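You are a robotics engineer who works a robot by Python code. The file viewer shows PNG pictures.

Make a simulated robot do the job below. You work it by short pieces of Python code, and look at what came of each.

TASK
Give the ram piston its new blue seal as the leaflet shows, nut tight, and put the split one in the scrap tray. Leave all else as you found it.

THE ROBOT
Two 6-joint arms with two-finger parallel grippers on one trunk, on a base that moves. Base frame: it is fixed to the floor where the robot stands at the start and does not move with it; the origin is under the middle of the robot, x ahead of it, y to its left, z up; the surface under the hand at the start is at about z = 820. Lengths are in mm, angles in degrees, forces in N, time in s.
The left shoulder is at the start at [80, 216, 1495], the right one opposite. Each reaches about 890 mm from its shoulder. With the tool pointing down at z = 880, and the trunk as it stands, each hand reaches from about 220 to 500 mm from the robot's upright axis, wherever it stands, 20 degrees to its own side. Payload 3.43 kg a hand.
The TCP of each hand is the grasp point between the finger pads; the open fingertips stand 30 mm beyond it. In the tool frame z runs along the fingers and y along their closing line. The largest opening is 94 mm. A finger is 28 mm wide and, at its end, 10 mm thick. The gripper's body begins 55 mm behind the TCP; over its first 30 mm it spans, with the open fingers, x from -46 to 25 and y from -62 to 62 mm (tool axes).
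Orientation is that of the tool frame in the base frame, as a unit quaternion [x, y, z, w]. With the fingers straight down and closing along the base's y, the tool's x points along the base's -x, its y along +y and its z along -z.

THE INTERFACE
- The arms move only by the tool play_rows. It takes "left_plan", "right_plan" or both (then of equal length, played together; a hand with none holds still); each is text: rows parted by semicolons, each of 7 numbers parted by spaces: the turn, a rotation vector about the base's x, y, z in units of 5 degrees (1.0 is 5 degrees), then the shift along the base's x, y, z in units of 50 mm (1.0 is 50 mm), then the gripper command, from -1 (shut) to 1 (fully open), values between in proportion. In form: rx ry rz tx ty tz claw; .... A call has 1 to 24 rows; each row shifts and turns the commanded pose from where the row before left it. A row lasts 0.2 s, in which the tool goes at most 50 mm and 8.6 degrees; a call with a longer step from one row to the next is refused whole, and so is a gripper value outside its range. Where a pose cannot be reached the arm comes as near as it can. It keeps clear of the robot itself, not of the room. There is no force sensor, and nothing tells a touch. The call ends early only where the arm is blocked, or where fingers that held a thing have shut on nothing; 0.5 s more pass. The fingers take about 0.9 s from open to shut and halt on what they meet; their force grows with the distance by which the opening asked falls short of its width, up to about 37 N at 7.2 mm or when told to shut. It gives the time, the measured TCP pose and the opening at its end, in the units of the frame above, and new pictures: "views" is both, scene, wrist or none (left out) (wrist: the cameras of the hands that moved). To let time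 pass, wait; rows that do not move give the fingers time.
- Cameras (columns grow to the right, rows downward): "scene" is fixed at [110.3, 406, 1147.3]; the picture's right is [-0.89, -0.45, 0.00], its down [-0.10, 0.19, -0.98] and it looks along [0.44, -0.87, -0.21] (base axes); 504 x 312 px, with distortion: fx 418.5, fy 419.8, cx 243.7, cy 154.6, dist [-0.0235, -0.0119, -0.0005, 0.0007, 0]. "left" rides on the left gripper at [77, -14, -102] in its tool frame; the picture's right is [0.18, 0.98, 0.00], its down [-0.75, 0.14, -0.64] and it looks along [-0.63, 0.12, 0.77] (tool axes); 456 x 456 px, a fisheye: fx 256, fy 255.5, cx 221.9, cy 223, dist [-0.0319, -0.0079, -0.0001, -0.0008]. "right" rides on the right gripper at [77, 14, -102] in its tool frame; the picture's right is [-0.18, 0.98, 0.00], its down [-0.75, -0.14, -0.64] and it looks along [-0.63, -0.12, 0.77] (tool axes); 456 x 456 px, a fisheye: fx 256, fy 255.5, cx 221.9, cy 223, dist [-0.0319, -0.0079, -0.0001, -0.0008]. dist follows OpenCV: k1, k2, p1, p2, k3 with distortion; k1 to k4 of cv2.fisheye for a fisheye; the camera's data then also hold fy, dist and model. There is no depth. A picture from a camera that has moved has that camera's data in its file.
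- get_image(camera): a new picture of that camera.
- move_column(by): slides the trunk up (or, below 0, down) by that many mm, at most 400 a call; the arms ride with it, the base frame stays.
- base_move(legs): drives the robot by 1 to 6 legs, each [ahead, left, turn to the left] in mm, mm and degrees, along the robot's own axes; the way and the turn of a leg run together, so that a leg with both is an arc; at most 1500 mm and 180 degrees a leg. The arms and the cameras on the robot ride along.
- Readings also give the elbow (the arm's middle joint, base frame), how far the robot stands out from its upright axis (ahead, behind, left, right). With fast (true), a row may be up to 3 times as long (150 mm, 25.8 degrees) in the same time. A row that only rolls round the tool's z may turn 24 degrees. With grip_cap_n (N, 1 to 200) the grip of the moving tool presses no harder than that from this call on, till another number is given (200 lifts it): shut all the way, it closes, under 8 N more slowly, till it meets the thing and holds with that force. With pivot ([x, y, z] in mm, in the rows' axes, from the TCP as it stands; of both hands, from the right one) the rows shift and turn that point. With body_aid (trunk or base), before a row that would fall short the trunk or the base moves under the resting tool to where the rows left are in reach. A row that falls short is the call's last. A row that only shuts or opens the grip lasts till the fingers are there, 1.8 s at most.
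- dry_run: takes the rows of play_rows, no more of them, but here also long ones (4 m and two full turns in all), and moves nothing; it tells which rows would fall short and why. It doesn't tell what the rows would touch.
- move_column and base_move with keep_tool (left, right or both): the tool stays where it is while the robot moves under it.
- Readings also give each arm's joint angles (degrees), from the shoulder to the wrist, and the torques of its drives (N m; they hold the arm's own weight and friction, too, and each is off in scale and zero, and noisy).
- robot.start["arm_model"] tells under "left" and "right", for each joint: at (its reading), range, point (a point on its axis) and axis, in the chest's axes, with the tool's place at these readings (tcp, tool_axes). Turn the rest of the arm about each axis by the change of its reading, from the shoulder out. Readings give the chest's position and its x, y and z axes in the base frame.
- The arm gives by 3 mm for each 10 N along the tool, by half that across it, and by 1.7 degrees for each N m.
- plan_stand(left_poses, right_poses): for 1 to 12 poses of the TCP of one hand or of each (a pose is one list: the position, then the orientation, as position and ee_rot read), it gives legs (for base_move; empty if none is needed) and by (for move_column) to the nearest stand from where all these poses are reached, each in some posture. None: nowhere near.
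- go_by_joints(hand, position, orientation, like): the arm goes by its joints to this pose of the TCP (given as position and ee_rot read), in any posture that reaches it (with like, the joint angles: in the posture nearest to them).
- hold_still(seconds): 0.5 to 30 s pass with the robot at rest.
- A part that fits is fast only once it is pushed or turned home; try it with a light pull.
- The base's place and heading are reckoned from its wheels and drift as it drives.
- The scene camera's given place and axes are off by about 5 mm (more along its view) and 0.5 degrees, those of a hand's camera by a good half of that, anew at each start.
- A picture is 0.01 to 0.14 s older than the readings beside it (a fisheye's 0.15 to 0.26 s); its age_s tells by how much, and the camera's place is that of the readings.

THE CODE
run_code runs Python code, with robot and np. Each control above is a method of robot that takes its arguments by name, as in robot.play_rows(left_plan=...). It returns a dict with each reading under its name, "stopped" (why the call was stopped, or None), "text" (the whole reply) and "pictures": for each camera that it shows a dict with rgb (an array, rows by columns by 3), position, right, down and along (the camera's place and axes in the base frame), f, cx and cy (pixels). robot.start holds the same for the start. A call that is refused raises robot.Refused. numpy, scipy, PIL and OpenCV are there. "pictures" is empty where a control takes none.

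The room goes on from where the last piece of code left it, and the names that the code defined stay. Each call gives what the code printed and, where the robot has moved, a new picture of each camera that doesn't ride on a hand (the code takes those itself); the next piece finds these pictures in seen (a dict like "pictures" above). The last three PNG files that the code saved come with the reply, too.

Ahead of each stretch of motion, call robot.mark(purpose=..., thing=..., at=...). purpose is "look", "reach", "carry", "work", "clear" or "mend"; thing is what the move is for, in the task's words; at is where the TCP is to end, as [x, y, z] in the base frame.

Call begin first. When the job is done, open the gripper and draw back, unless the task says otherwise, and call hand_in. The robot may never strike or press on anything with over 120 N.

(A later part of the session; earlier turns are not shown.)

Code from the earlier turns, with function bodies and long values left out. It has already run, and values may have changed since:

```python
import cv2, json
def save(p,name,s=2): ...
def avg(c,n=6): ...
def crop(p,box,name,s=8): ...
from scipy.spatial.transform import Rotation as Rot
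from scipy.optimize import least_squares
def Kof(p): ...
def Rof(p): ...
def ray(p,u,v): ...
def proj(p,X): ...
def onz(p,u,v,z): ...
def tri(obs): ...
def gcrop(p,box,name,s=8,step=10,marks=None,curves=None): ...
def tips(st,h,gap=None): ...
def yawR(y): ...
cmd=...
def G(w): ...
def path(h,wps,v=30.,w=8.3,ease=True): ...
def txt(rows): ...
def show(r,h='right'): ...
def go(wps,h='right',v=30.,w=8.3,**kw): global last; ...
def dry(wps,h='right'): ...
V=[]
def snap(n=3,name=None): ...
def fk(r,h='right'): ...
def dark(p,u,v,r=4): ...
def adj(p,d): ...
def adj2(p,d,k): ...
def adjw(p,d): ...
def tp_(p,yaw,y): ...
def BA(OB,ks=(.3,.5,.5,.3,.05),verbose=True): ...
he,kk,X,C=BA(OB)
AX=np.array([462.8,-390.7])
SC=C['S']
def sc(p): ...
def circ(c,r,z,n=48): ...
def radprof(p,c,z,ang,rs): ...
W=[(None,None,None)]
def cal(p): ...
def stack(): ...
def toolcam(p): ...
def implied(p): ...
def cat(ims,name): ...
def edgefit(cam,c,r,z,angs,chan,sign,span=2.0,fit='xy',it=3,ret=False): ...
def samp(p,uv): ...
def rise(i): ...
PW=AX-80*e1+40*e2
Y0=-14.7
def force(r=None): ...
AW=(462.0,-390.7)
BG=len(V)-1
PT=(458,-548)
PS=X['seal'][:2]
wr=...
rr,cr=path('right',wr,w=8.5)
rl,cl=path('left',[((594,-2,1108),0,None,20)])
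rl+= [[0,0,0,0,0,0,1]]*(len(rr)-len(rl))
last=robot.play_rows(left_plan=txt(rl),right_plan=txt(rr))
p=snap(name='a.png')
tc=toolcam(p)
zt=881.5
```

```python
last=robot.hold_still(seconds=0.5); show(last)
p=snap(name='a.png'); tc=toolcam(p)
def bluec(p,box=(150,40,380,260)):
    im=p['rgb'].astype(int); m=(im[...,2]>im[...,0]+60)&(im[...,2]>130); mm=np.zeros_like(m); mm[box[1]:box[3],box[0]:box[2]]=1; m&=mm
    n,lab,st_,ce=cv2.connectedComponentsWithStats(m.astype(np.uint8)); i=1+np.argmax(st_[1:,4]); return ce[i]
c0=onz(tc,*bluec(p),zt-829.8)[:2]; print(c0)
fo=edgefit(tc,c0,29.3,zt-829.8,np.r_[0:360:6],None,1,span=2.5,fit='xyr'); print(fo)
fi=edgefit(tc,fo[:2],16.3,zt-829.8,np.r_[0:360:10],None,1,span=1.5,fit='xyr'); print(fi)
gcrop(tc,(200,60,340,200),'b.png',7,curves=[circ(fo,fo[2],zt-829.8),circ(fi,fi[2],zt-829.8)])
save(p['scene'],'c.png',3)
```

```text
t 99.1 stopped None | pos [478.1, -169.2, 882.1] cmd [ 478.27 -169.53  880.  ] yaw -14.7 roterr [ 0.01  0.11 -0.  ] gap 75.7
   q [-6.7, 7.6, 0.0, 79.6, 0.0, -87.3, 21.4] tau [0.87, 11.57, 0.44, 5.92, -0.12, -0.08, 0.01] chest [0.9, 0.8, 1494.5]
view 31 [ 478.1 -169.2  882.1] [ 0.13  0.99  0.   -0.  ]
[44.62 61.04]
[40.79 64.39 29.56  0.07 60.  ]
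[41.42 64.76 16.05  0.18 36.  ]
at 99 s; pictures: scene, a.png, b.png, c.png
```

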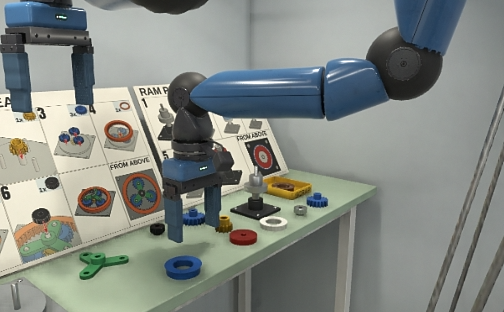

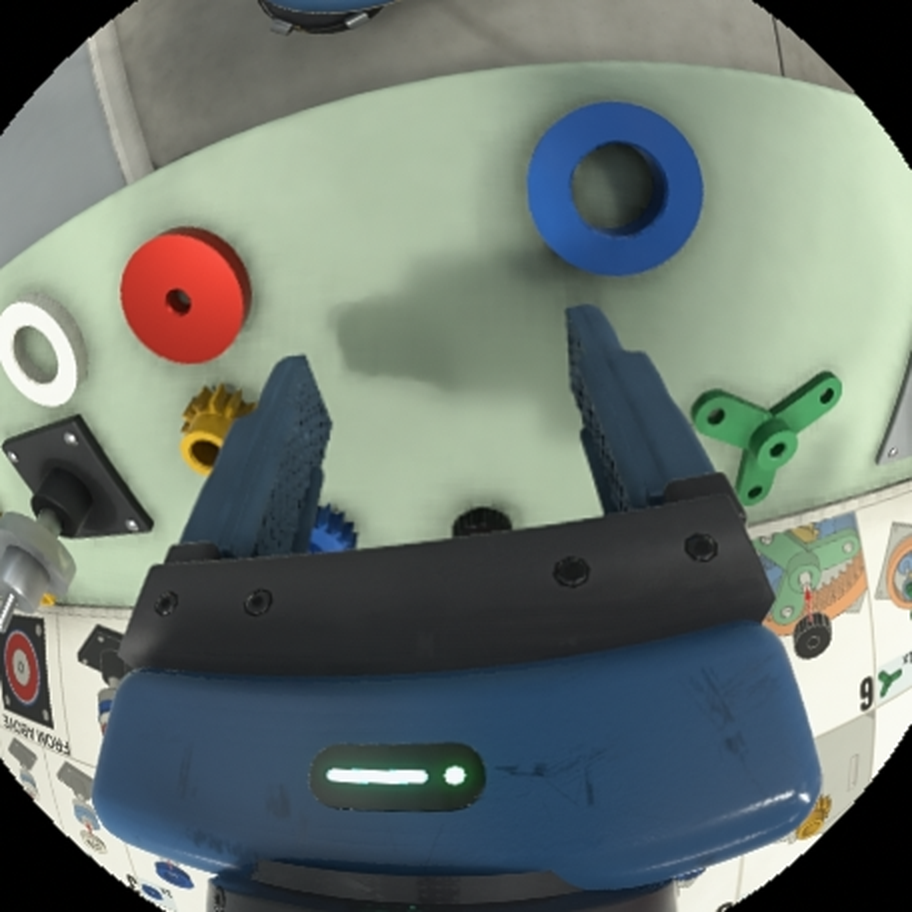

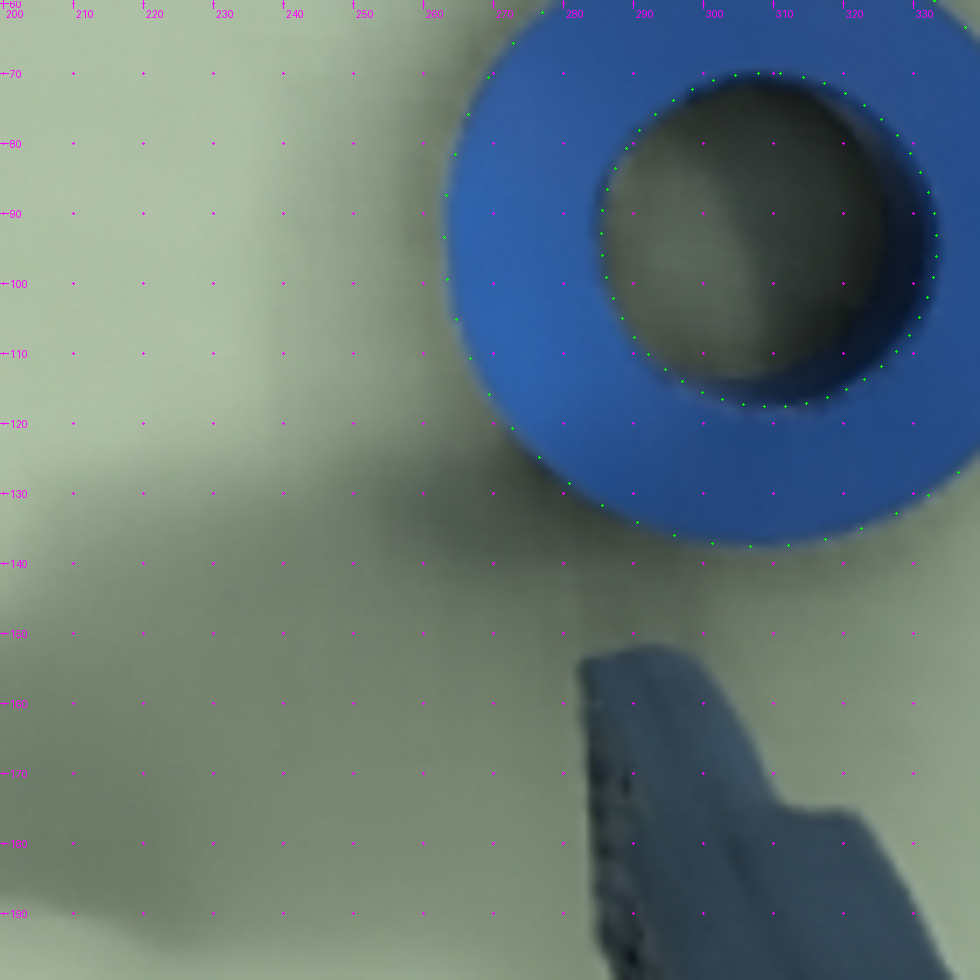

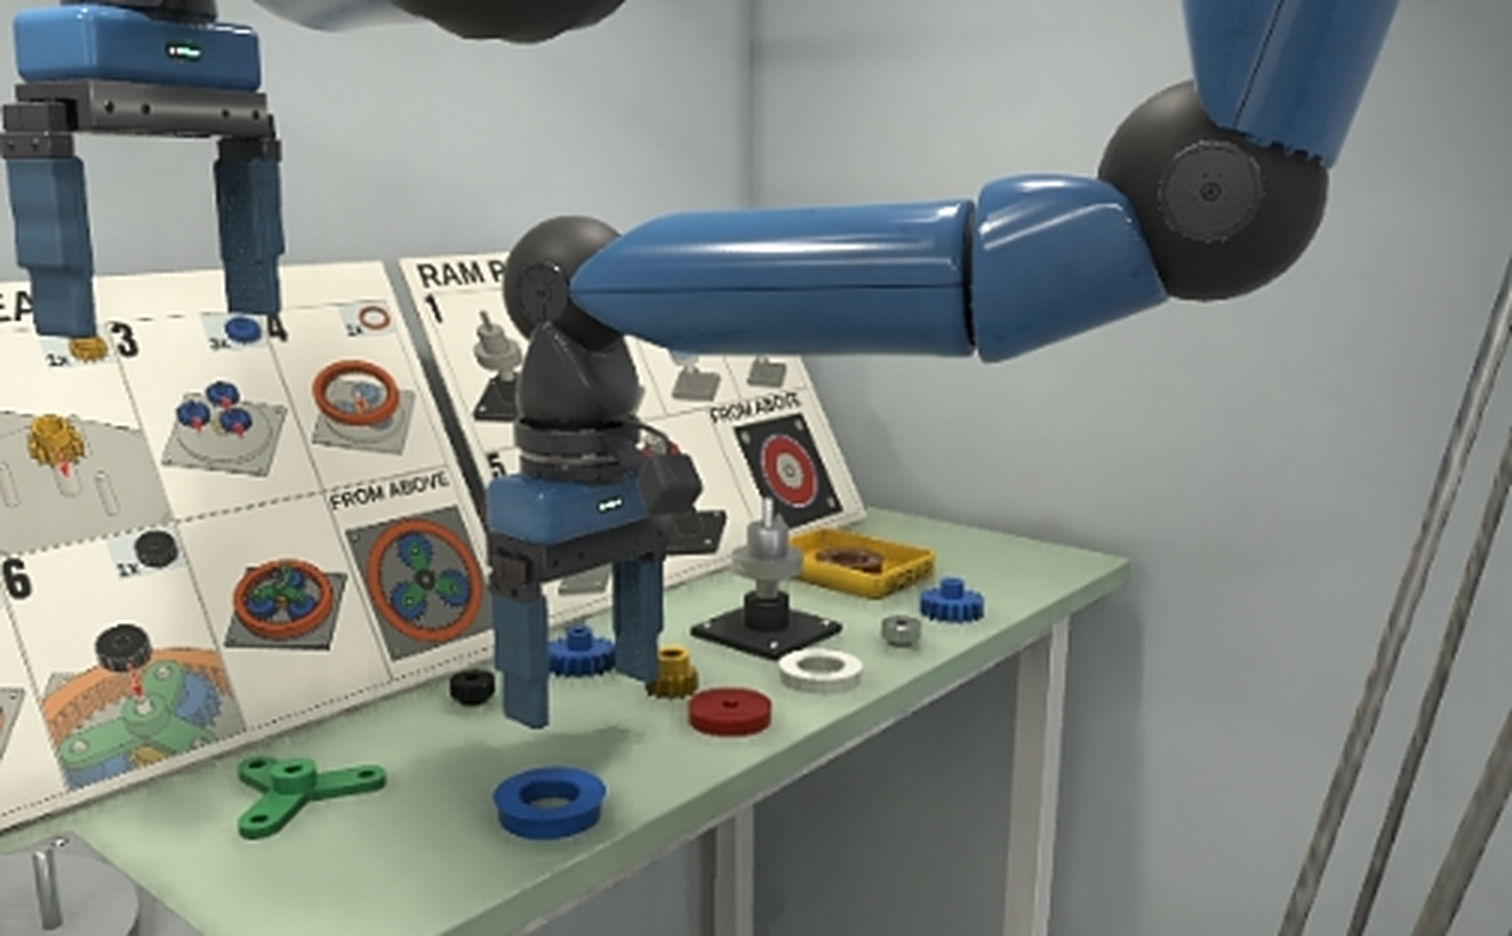

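```python
p2=robot.get_image(camera='right')['pictures']['right']; print(edgefit(toolcam(p2),fo[:2],29.5,zt-829.8,np.r_[0:360:6],None,1,span=2.5,fit='xyr'))
print(onz(SC,*bluec(seen['scene'],(150,245,215,290)),828))
def t2b(d,yaw=Y0): return yawR(yaw).apply([d[0],d[1],0])[:2]
PS2=PS+t2b(fo[:2]-[-1.8,-0.35]); print(PS2)
dry([((*PS2,878),None,None),((*PS2,849),None,None),((*PS2,890),None,None),((458,-200,945),None,None),((*AW,968),None,None)])
```

```text
[40.81 64.37 29.55  0.05 60.  ]
[ 443.32 -115.55  828.  ]
[453.5 -96.1]
every row is in reach
at 99 s; pictures: scene
```

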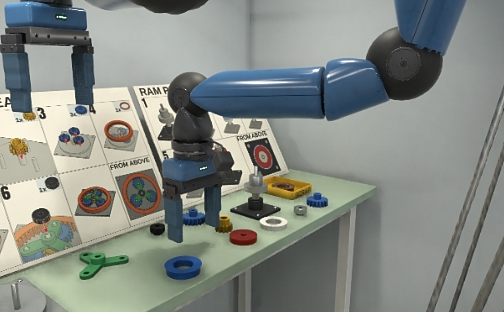

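```python
robot.mark(purpose='reach',thing='new blue seal',at=[*PS2,850])
go([((*PS2,868),None,None,20)]+W*2); print(fk(last)[0])
p=snap(name='a.png'); tc=toolcam(p); zt=869.7
fo=edgefit(tc,(-1.8,-.3),29.5,zt-829.8,np.r_[-50:50:5,125:235:5],None,1,span=2.,fit='xyr'); print(fo)
gcrop(tc,(150,110,300,250),'b.png',7,curves=[circ(fo,fo[2],zt-829.8)]);
```

```text
t 100.6 stopped None | pos [452.2, -97.4, 870.7] cmd [453.5 -96.1 868. ] yaw -14.7 roterr [-0.1   0.13 -0.  ] gap 75.7
   q [-17.8, 6.5, 0.0, 78.7, 0.0, -85.3, 32.6] tau [0.57, 11.62, 0.56, 5.73, -0.04, 0.0, 0.02] chest [0.9, 0.5, 1494.5]
[452.66 -95.37 870.29]
view 32 [452.2 -97.4 870.7] [ 0.13  0.99 -0.   -0.  ]
[-1.76 -0.47 30.15  0.34 42.  ]
at 101 s; pictures: scene, a.png, b.png
```

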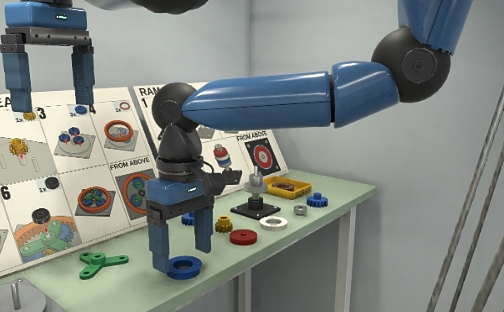

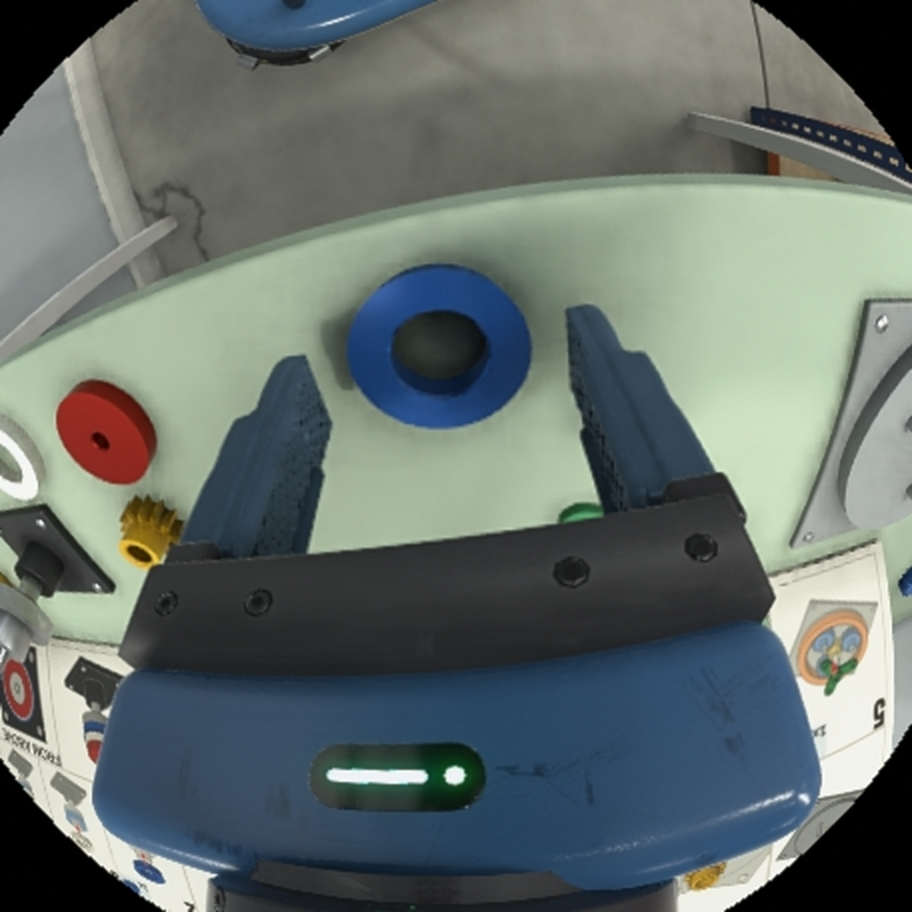

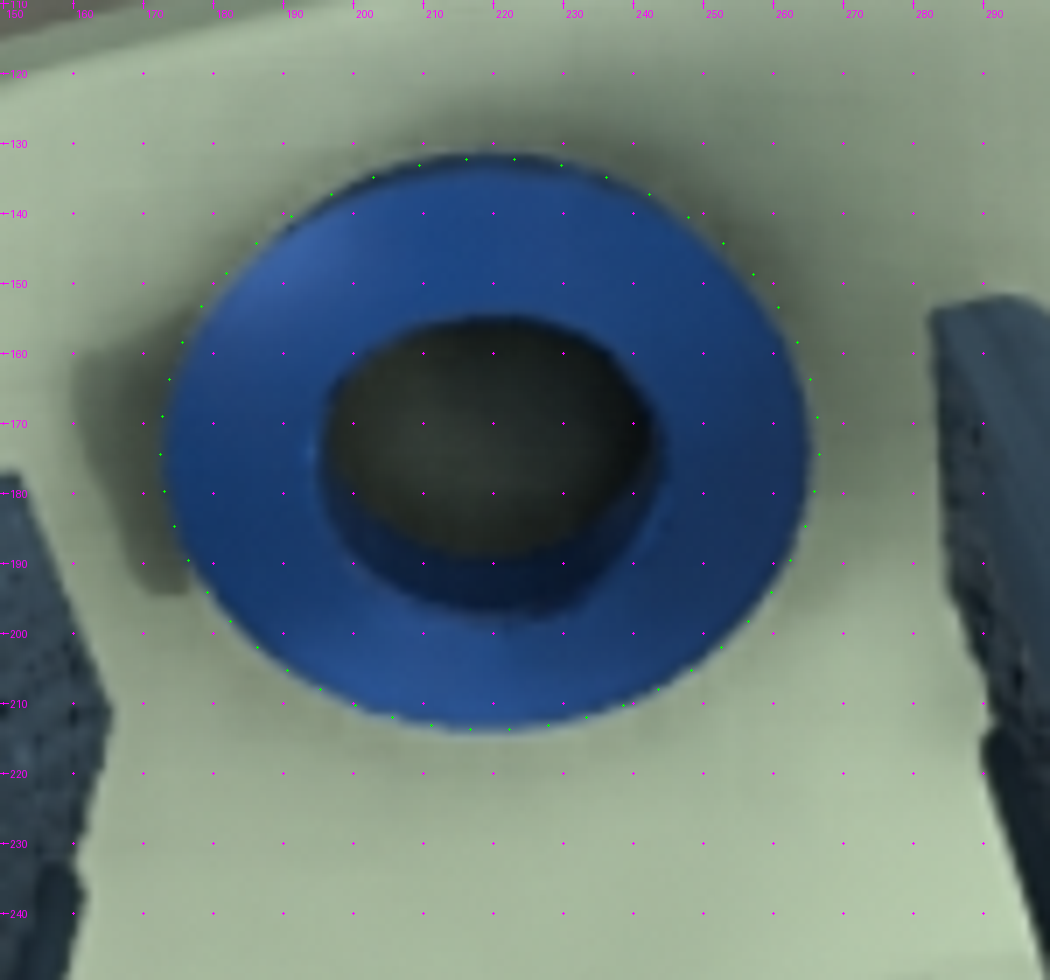

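```python
go([((*PS2,849.2),None,None,7)]+W); print(fk(last)[0],force())
p=snap(n=1); fo=edgefit(toolcam(p),(-2,-.3),29.5,21.5,np.r_[60:300:5],None,1,span=2.,fit='xyr'); print(fo)
if np.hypot(fo[0]+2,fo[1])<2.5 and fo[3]<.3:
    go([(None,None,-1)]+W); print(force())
    p=snap(); SG=len(V)-1
cat([gcrop(V[BG],(150,110,300,250),None,5),gcrop(p,(150,110,300,250),None,5)],'a.png')
AR=np.r_[45:70:3,115:245:4,292:318:3]
for i in (BG,27,-1): print(edgefit(toolcam(V[i]),(-2,-.3),29.5,21.5,AR,None,1,span=1.5,fit='xyr'))
```

```text
t 101.6 stopped None | pos [452.4, -97.3, 851.4] cmd [453.5 -96.1 849.2] yaw -14.7 roterr [ 0.01  0.11 -0.  ] gap 75.7
   q [-17.6, 7.2, 0.0, 74.2, 0.0, -81.5, 32.4] tau [0.72, 10.94, 0.49, 6.14, -0.1, -0.01, 0.06] chest [0.9, 0.8, 1494.5]
[452.55 -96.67 850.66] up-force on tool ~ 0.5 / 0.6 N
view 33 [452.4 -97.3 851.4] [ 0.13  0.99  0.   -0.  ]
[-2.67  0.16 30.05  0.09 48.  ]
t 103.6 stopped None | pos [453.4, -97.4, 850.5] cmd [453.5 -96.1 849.2] yaw -14.7 roterr [-0.1   0.13 -0.  ] gap 55.7
   q [-17.5, 7.3, 0.0, 74.1, 0.0, -81.6, 32.3] tau [1.44, 11.41, 0.46, 5.71, -0.19, -0.07, -0.04] chest [0.7, 0.9, 1494.5]
up-force on tool ~ -0.6 / 2.0 N
view 34 [453.4 -97.4 850.5] [ 0.13  0.99 -0.   -0.  ]
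[-1.97 -0.37 29.96  0.19 49.  ]
[-2.04 -0.41 29.89  0.15 51.  ]
[-2.85 -0.44 30.04  0.16 51.  ]
at 104 s; pictures: scene, a.png
```

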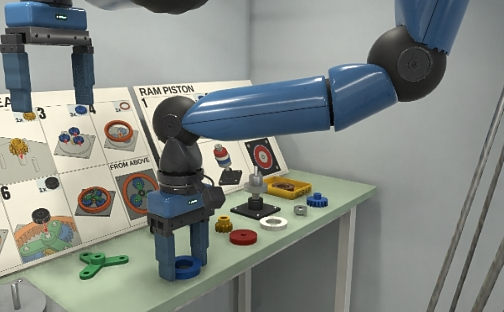

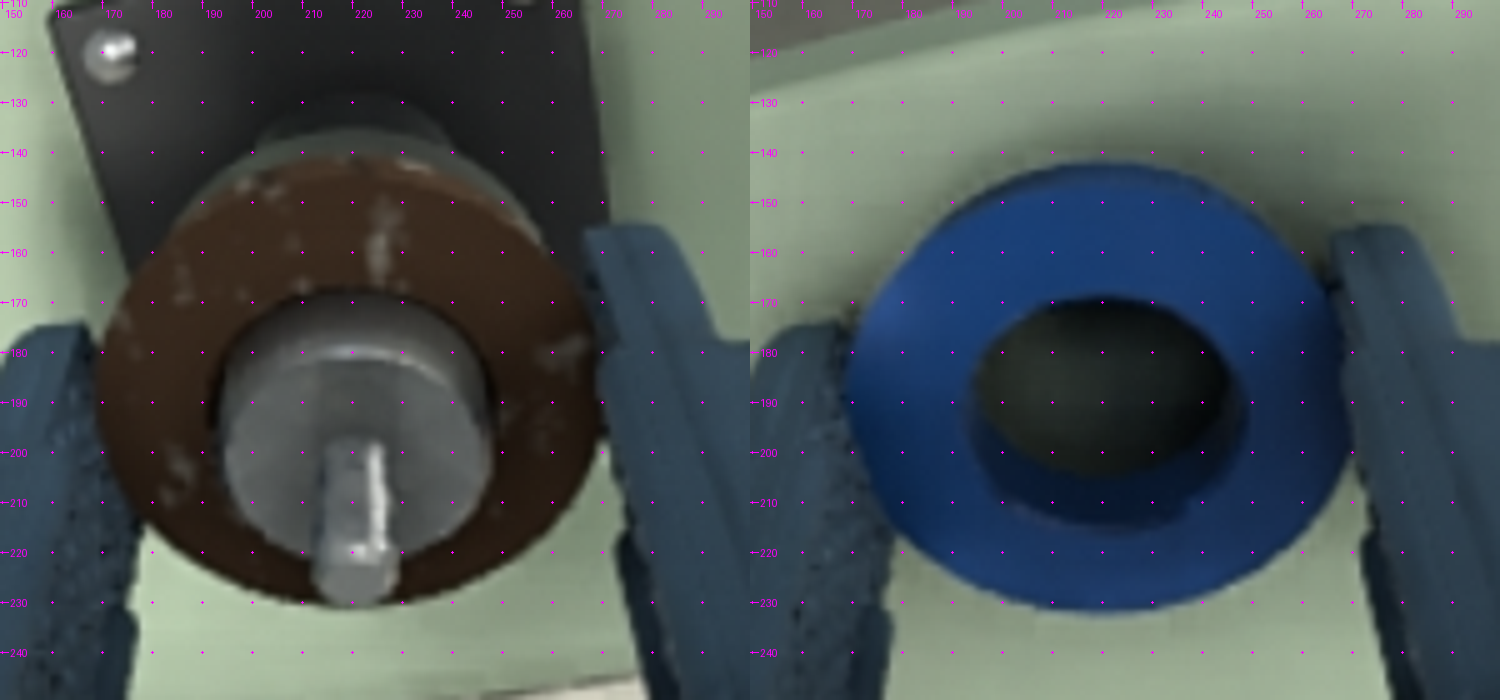

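```python
robot.mark(purpose='carry',thing='new blue seal',at=[*AW,912])
go([((*PS2,875),None,None,13),((455,-140,925),None,None,34),((458,-240,968),None,None,37),((461,-350,972),None,None,37),((*AW,968),None,None,21)]+W*2); print(fk(last)[0],force())
p=snap()
def shift_vs(i,j,z,pts,half=9):
    """tool-frame shift of static points between views i (reference) and j; pts are pixels in view i"""
    out=[]
    a=cv2.cvtColor(V[i]['rgb'],cv2.COLOR_RGB2GRAY).astype(np.float32); b=cv2.cvtColor(V[j]['rgb'],cv2.COLOR_RGB2GRAY).astype(np.float32)
    tc=toolcam(V[i])
    for u,v in pts:
        u,v=int(round(u)),int(round(v)); m=8
        T=a[v-half:v+half+1,u-half:u+half+1]; I=b[v-half-m:v+half+m+1,u-half-m:u+half+m+1]
        r=cv2.matchTemplate(cv2.resize(I,None,fx=8,fy=8,interpolation=cv2.INTER_CUBIC),cv2.resize(T,None,fx=8,fy=8,interpolation=cv2.INTER_CUBIC),cv2.TM_CCOEFF_NORMED)
        _,sc_,_,l=cv2.minMaxLoc(r); du,dv=l[0]/8-m,l[1]/8-m
        out.append([*(onz(tc,u+du,v+dv,z)-onz(tc,u,v,z))[:2],sc_])
    return np.array(out)
def px(i,names): return [proj(cal(V[i]),X[n])[0] for n in names]
print(shift_vs(27,-1,969.5-827,px(27,['NL','NR','FL'])))
print(edgefit(toolcam(p),(-2,-.3),29.5,21.5,AR,None,1,span=1.5,fit='xyr'))
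cat([gcrop(V[27],(150,80,300,250),None,5),gcrop(p,(150,80,300,250),None,5)],'a.png')
gcrop(sc(p['scene']),(225,140,290,205),'b.png',14);
```

```text
t 106.7 stopped None | pos [461.4, -392.5, 971.3] cmd [ 462.  -390.7  968. ] yaw -14.7 roterr [-0.1   0.13 -0.  ] gap 55.7
   q [24.9, 10.6, 0.0, 91.6, -0.1, -102.3, -10.2] tau [0.4, 12.2, 0.48, 6.55, -0.11, -0.11, 0.06] chest [0.9, 0.8, 1494.5]
[ 462.2  -392.21  971.2 ] up-force on tool ~ 0.6 / -0.3 N
view 35 [ 461.4 -392.5  971.3] [ 0.13  0.99 -0.   -0.  ]
[[1.91 2.7  0.94]
 [1.95 4.46 0.98]
 [4.2  2.77 0.86]]
[-2.98 -0.49 29.92  0.15 51.  ]
at 107 s; pictures: scene, a.png, b.png
```

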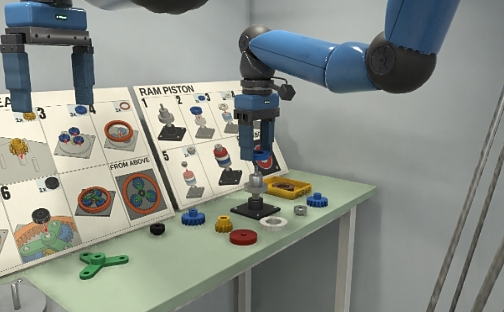

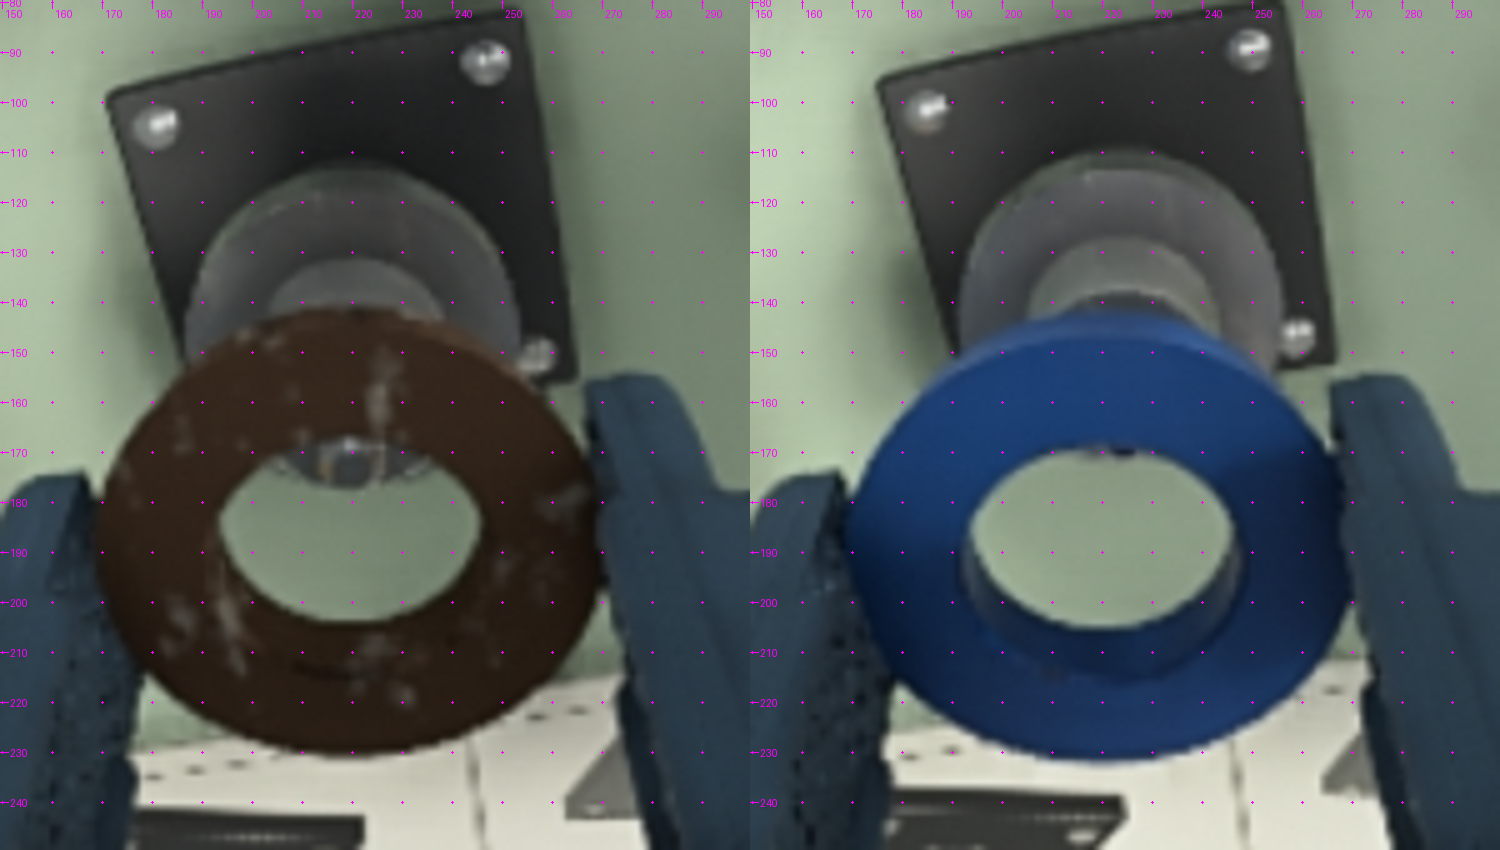

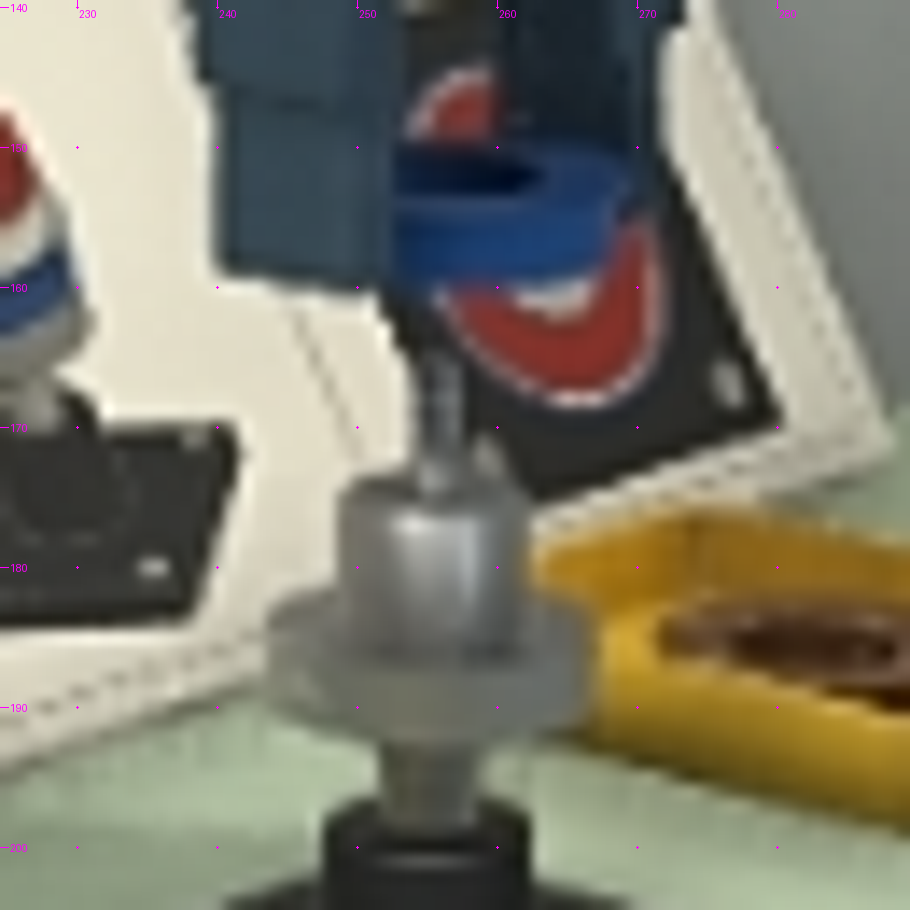

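```python
def worldcam(p,pos,yaw,rv=(0,0,0)):
    tc=toolcam(p); R=(Rot.from_rotvec(rv,degrees=True)*yawR(yaw)).as_matrix(); q=dict(tc)
    q['position']=np.array(pos)+R@tc['position']
    for k in('right','down','along'): q[k]=R@tc[k]
    return q
FE={'NL':(4.0,(1,1,1),-1),'NR':(4.0,(1,1,1),-1),'FL':(4.0,(1,1,1),-1),'FR':(4.0,(1,1,1),-1),'ye':(6.6,(1,1,0),1),'bg':(4.2,(1,1,1),1),'g2':(4.2,(1,1,1),1)}
def locate(i,verbose=False):
    p=V[i]; yaw=p['cmd']['yaw']; x0=np.r_[(p['tp']+implied(p))/2,0,0,0]; x=x0.copy()
    for it in range(2):
        wc=worldcam(p,x[:3],yaw,x[3:]); ob={}
        for n,(r,ch,sg) in FE.items():
            uv=proj(wc,X[n])[0]
            if np.hypot(*(uv-[222,223]))>250 or uv.min()<8 or uv.max()>447: continue
            try: f=edgefit(wc,X[n][:2],r,X[n][2],np.arange(0,360,15),ch,sg,span=1.8,fit='xyr',it=4)
            except Exception: continue
            if f[4]>=18 and f[3]<.25 and abs(f[2]-r)<.7 and np.linalg.norm(f[:2]-X[n][:2])<4: ob[n]=proj(wc,[f[0],f[1],X[n][2]])[0]
            if verbose and it: print('  ',n,f[:2]-X[n][:2],f[2:],n in ob)
        def res(x):
            wc=worldcam(p,x[:3],yaw,x[3:]); return np.r_[(x-x0)/[1.5,1.5,1.2,.15,.15,.25],np.ravel([(proj(wc,X[n])[0]-uv)/.3 for n,uv in ob.items()])]
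        s=least_squares(res,x,loss='soft_l1'); x=s.x
    return x,list(ob),round(s.cost,1)
for i in (3,17,18,19,21,22,23,25,26,27,35):
    x,o,c_=locate(i,verbose=i in(27,35)); print(i,x,'minus cmd',x[:3]-V[i]['cmd']['p'],o,c_)
```

```text
3 [ 463.56 -389.5  1009.52   -0.01   -0.01   -0.02] minus cmd [ 2.56 -1.5  -0.48] ['FL', 'FR', 'ye', 'bg'] 0.3
17 [ 462.   -389.22  934.13   -0.04    0.06   -0.44] minus cmd [ 0.5   0.98 -0.37] ['NL', 'NR', 'ye', 'bg', 'g2'] 3.2
18 [ 461.39 -389.92  933.41   -0.03    0.06   -0.45] minus cmd [-0.01  0.98 -0.79] ['NL', 'ye', 'bg', 'g2'] 2.4
19 [ 461.28 -390.24  967.36   -0.02    0.03   -0.47] minus cmd [-0.12  0.66 -0.64] ['NL', 'NR', 'ye', 'bg', 'g2'] 3.0
21 [ 460.56 -390.35  923.86   -0.05    0.07   -0.45] minus cmd [-0.84  0.55 -0.44] ['NL', 'NR', 'ye', 'bg', 'g2'] 4.3
22 [ 462.13 -390.27  923.4    -0.07    0.08   -0.44] minus cmd [ 0.13  0.43 -0.3 ] ['NL', 'NR', 'ye', 'bg', 'g2'] 2.7
23 [ 461.98 -391.21  969.15    0.      0.      0.  ] minus cmd [-0.02 -0.51  1.15] [] 0.0
25 [ 461.47 -390.3   910.56   -0.05    0.07   -0.41] minus cmd [-0.53  0.4  -0.74] ['NL', 'NR', 'ye', 'bg', 'g2'] 3.4
26 [ 461.32 -390.59  911.39    0.02    0.09   -0.43] minus cmd [-0.68  0.11  0.09] ['NL', 'NR', 'FR', 'ye', 'bg', 'g2'] 6.7
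   NL [0.71 0.92] [ 2.64  0.22 22.  ] False
   NR [-1.45 -0.28] [ 4.64  0.33 20.  ] False
   FL [-0.11  0.23] [ 3.4   0.17 11.  ] False
   FR [-0.86 -0.31] [ 2.47  0.22 20.  ] False
   ye [2.86 2.63] [ 7.43  0.14 24.  ] False
   bg [ 0.23 -0.78] [ 5.48  0.2  16.  ] False
   g2 [ 0.37 -0.09] [ 3.21  0.25 10.  ] False
27 [ 462.98 -390.51  969.05    0.      0.      0.  ] minus cmd [0.98 0.19 1.05] [] 0.0
   NL [-0.32  0.11] [ 4.15  0.1  20.  ] True
   NR [-0.29  0.33] [ 4.1   0.09 17.  ] False
   FL [0.39 0.63] [ 3.65  0.31 24.  ] False
   FR [0.53 1.34] [ 3.67  0.21 19.  ] True
   ye [-0.31  0.4 ] [ 7.26  0.2  24.  ] True
   bg [0.03 0.15] [ 4.16  0.06 24.  ] True
   g2 [ 0.   -0.06] [ 4.37  0.1  24.  ] True
35 [ 461.32 -393.75  969.28   -0.04   -0.     -0.31] minus cmd [-0.68 -3.05  1.28] ['NL', 'FR', 'ye', 'bg', 'g2'] 5.6
at 107 s; pictures: none, as the robot has not moved
```

```python
go([((461.9,-388.7,940),None,None,10)]+W*2); print(fk(last)[0],force())
p=snap(); x,o,c_=locate(-1); print(x,x[:3]-cmd['right']['p'],o,c_)
print(edgefit(toolcam(p),(-2,-.3),29.5,19.5,AR,None,1,span=1.5,fit='xyr'))
wc=worldcam(p,x[:3],Y0,x[3:])
gcrop(wc,(150,100,300,250),'a.png',6,curves=[circ(AX,26,868),circ(AX,4,922.5,16)]);
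```

```text
t 107.7 stopped None | pos [460.3, -389.6, 941.9] cmd [ 461.9 -388.7  940. ] yaw -14.7 roterr [-0.1   0.13 -0.  ] gap 55.7
   q [24.5, 10.1, 0.0, 86.9, -0.1, -97.0, -9.8] tau [1.0, 12.95, 0.53, 6.11, -0.11, -0.18, 0.01] chest [0.9, 0.6, 1494.5]
[ 462.34 -389.19  941.31] up-force on tool ~ -1.5 / 1.2 N
view 36 [ 460.3 -389.6  941.9] [ 0.13  0.99 -0.   -0.  ]
[ 460.61 -389.4   938.66   -0.04    0.07   -0.25] [-1.29 -0.7  -1.34] ['NL', 'NR', 'ye', 'bg', 'g2'] 2.1
[-1.61 -0.21 29.5   0.17 51.  ]
at 108 s; pictures: scene, a.png
```

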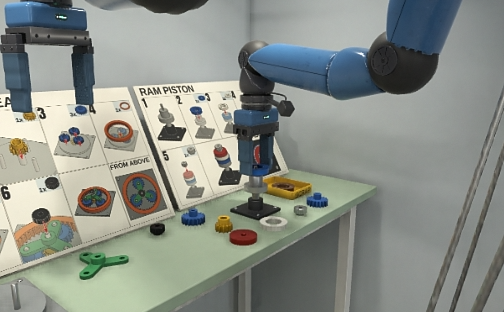

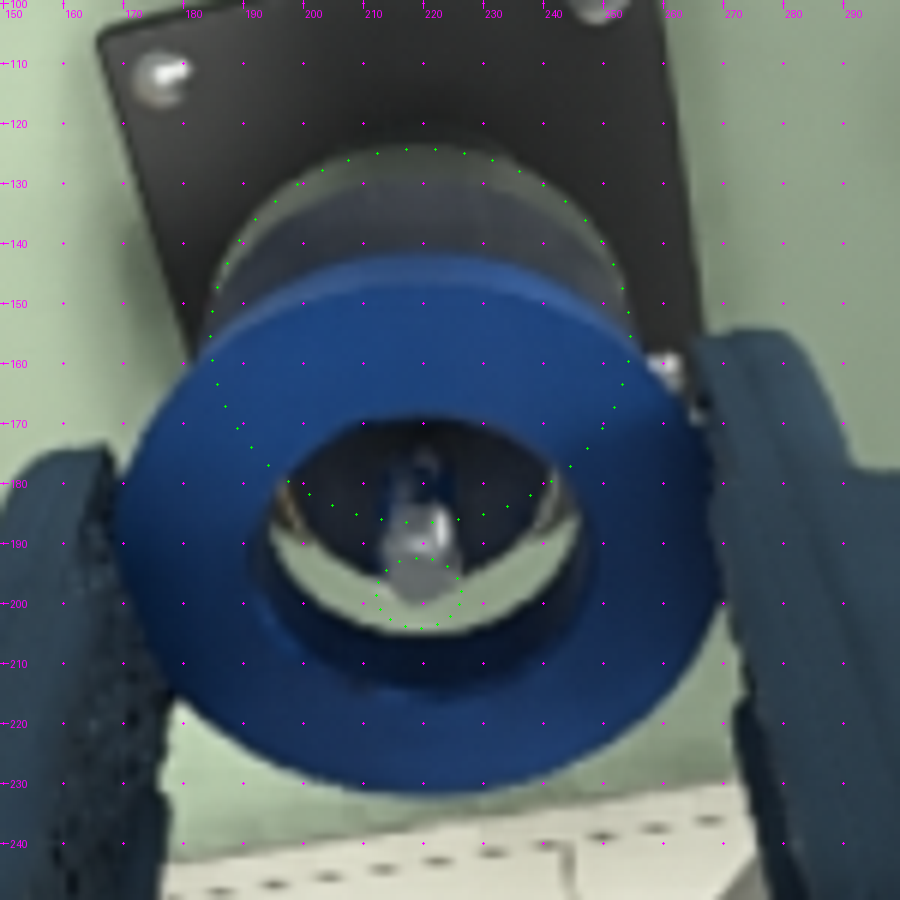

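```python
AS=(462.2,-389.3)
go([((*AS,937),None,None),((*AS,927),None,None,3.5)]+W); print(fk(last)[0],force())
if last['right_joint torques'][1]>10.3:
    go([((*AS,909),None,None,4)]+W*2); print(fk(last)[0],force())
p=snap(); x,o,c_=locate(-1); print(x,x[:3]-cmd['right']['p'],o,c_)
cat([gcrop(V[BG],(150,110,300,250),None,5),gcrop(p,(150,110,300,250),None,5)],'a.png')
cat([gcrop(V[i]['scene'],(230,150,285,205),None,12) for i in(BG,-1)],'b.png')
```

```text
t 109.2 stopped None | pos [462.3, -390.3, 929.6] cmd [ 462.2 -389.3  927. ] yaw -14.7 roterr [-0.1   0.13 -0.  ] gap 55.5
   q [24.4, 10.1, 0.0, 84.7, -0.2, -94.8, -9.7] tau [0.51, 11.72, 0.45, 6.16, 0.11, -0.27, -0.01] chest [0.9, 0.4, 1494.5]
[ 462.31 -388.92  928.96] up-force on tool ~ 1.5 / 1.1 N
t 110.7 stopped None | pos [462.2, -390.8, 913.8] cmd [ 462.2 -389.3  909. ] yaw -14.7 roterr [-0.11  0.01 -0.  ] gap 55.5
   q [24.4, 10.3, 0.0, 81.5, -0.2, -91.8, -9.7] tau [-0.28, 9.49, 0.57, 4.74, 0.44, -0.26, 0.02] chest [0.2, -0.1, 1494.7]
[ 462.26 -389.49  913.11] up-force on tool ~ 6.9 / 5.5 N
view 37 [ 462.2 -390.8  913.8] [ 0.13  0.99 -0.    0.  ]
[ 461.49 -389.54  910.91   -0.09    0.1    -0.28] [-0.71 -0.24  1.91] ['NL', 'ye', 'bg', 'g2'] 2.8
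at 111 s; pictures: scene, a.png, b.png
```

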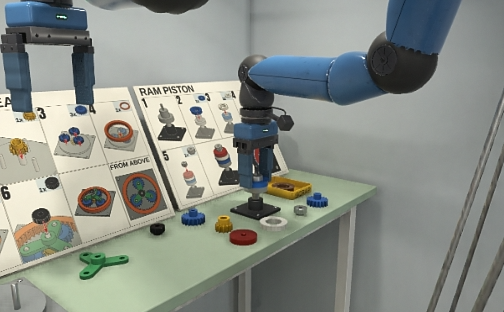

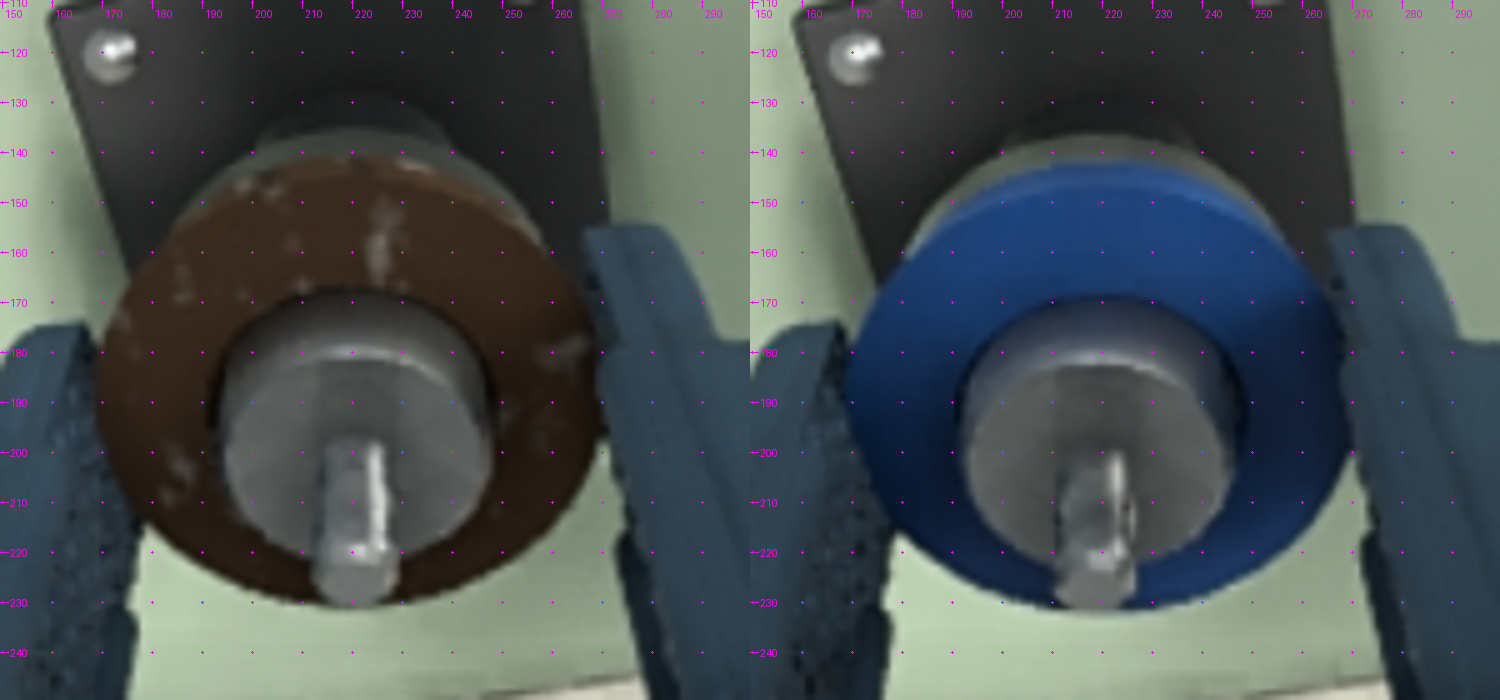

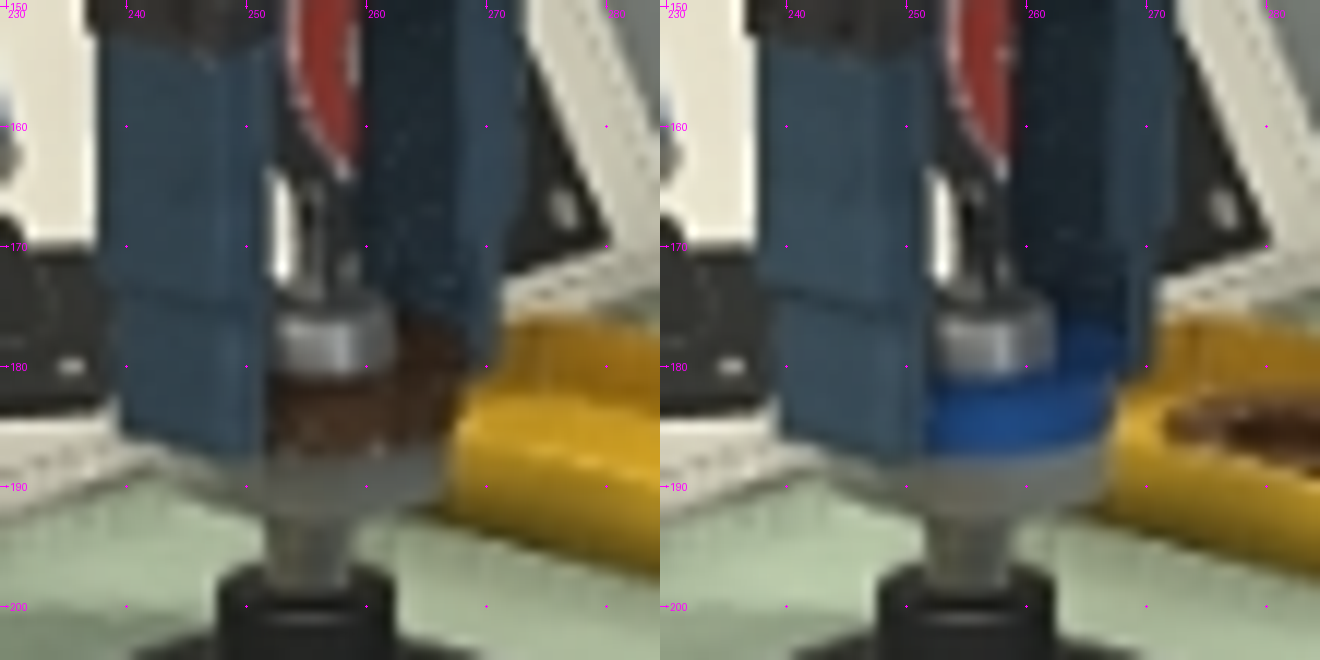

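```python
robot.mark(purpose='work',thing='new blue seal',at=[*AS,911])
AS=(462.2,-389.9)
go([((*AS,906.5),None,None)]+W*2); print(fk(last)[0],force())
p=snap(); x,o,c_=locate(-1); print(x,x[:3]-cmd['right']['p'],o,c_)
for i in(-2,-1): print(edgefit(toolcam(V[i]),(-2,-.3),29.5,19.5,np.r_[115:245:4],None,1,span=1.5))
cat([gcrop(V[-2],(150,110,300,250),None,5),gcrop(p,(150,110,300,250),None,5)],'a.png')
```

```text
t 111.4 stopped None | pos [462.1, -390.9, 913.8] cmd [ 462.2 -389.9  906.5] yaw -14.7 roterr [-0.11  0.01 -0.  ] gap 55.5
   q [24.5, 10.5, 0.0, 81.1, -0.1, -91.6, -9.7] tau [0.1, 8.15, 0.29, 3.35, 0.17, 0.29, 0.04] chest [-2.3, 0.8, 1494.7]
[ 461.05 -389.96  913.08] up-force on tool ~ 10.3 / 9.9 N
view 38 [ 462.1 -390.9  913.8] [ 0.13  0.99 -0.    0.  ]
[ 461.5  -389.57  910.85   -0.07    0.08   -0.29] [-0.7   0.33  4.35] ['NL', 'NR', 'ye', 'bg', 'g2'] 2.5
[-1.59 -0.19 29.5   0.15 33.  ]
[-1.57 -0.2  29.5   0.15 33.  ]
at 111 s; pictures: scene, a.png
```

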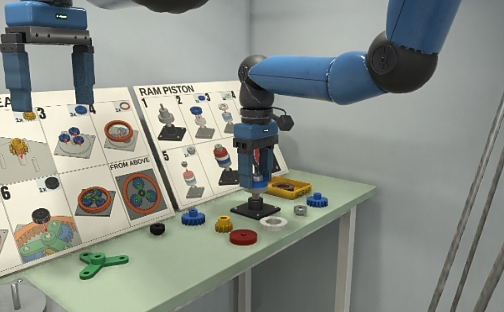

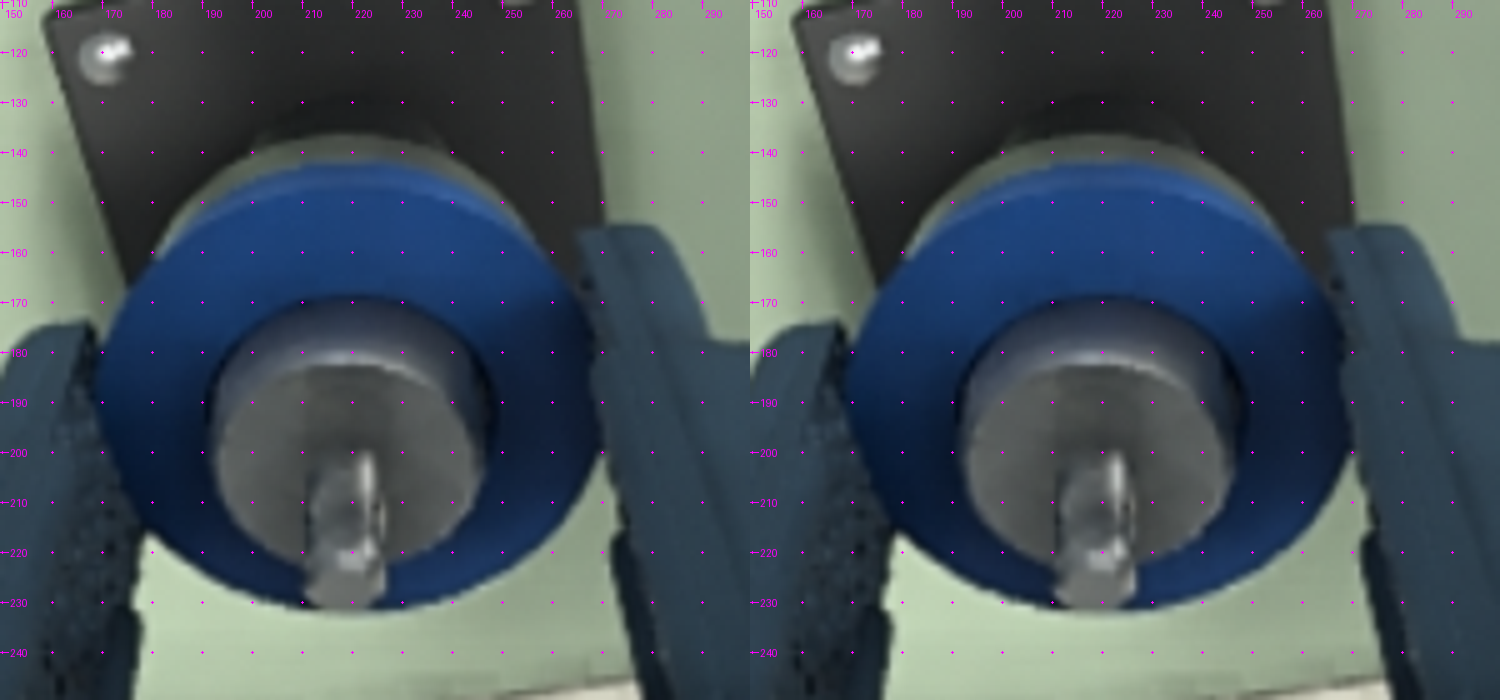

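```python
robot.mark(purpose='clear',thing='new blue seal',at=[*AS,962])
go([((*AS,910.8),None,None),(None,None,G(71)),((*AS,962),None,None,18)])
robot.mark(purpose='reach',thing='white ring',at=[*PW,850])
go([((420,-353,962),None,None,28),((399,-335,925),None,None,24),((*PW,885),None,None,21),((*PW,868),None,None,9)]+W*2); print(fk(last)[0],force())
p=snap(name='a.png'); tc=toolcam(p)
fo=edgefit(tc,(-1.5,-.3),27.7,868-828.3,np.r_[70:290:5],None,1,span=2.,fit='xyr'); print(fo)
print('ref',edgefit(toolcam(V[23]),(-1.5,-.3),27.7,21.4,np.r_[115:245:4],None,1,span=1.5))
gcrop(tc,(150,110,300,250),'b.png',6,curves=[circ(fo,fo[2],868-828.3)]);
```

```text
t 113.1 stopped None | pos [461.4, -390.6, 963.2] cmd [ 462.2 -389.9  962. ] yaw -14.7 roterr [-0.11  0.01 -0.  ] gap 70.5
   q [24.5, 10.2, 0.0, 90.8, -0.1, -100.9, -9.8] tau [0.86, 13.11, 0.45, 6.0, -0.11, 0.0, 0.0] chest [0.9, -0.7, 1495.4]
t 115.5 stopped None | pos [394.8, -330.0, 868.9] cmd [ 395.6 -331.7  868. ] yaw -14.7 roterr [-0.11  0.01 -0.  ] gap 70.5
   q [20.0, -2.5, 0.0, 88.9, -0.1, -86.3, -5.2] tau [0.92, 7.56, 0.47, 6.26, -0.12, -0.16, 0.01] chest [1.1, -0.8, 1495.4]
[ 396.43 -331.53  869.95] up-force on tool ~ 0.4 / 0.5 N
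view 39 [ 394.8 -330.   868.9] [ 0.13  0.99 -0.    0.  ]
[-1.7  -0.76 27.97  0.19 44.  ]
ref [-1.77 -0.33 27.7   0.16 30.  ]
at 116 s; pictures: scene, a.png, b.png
```

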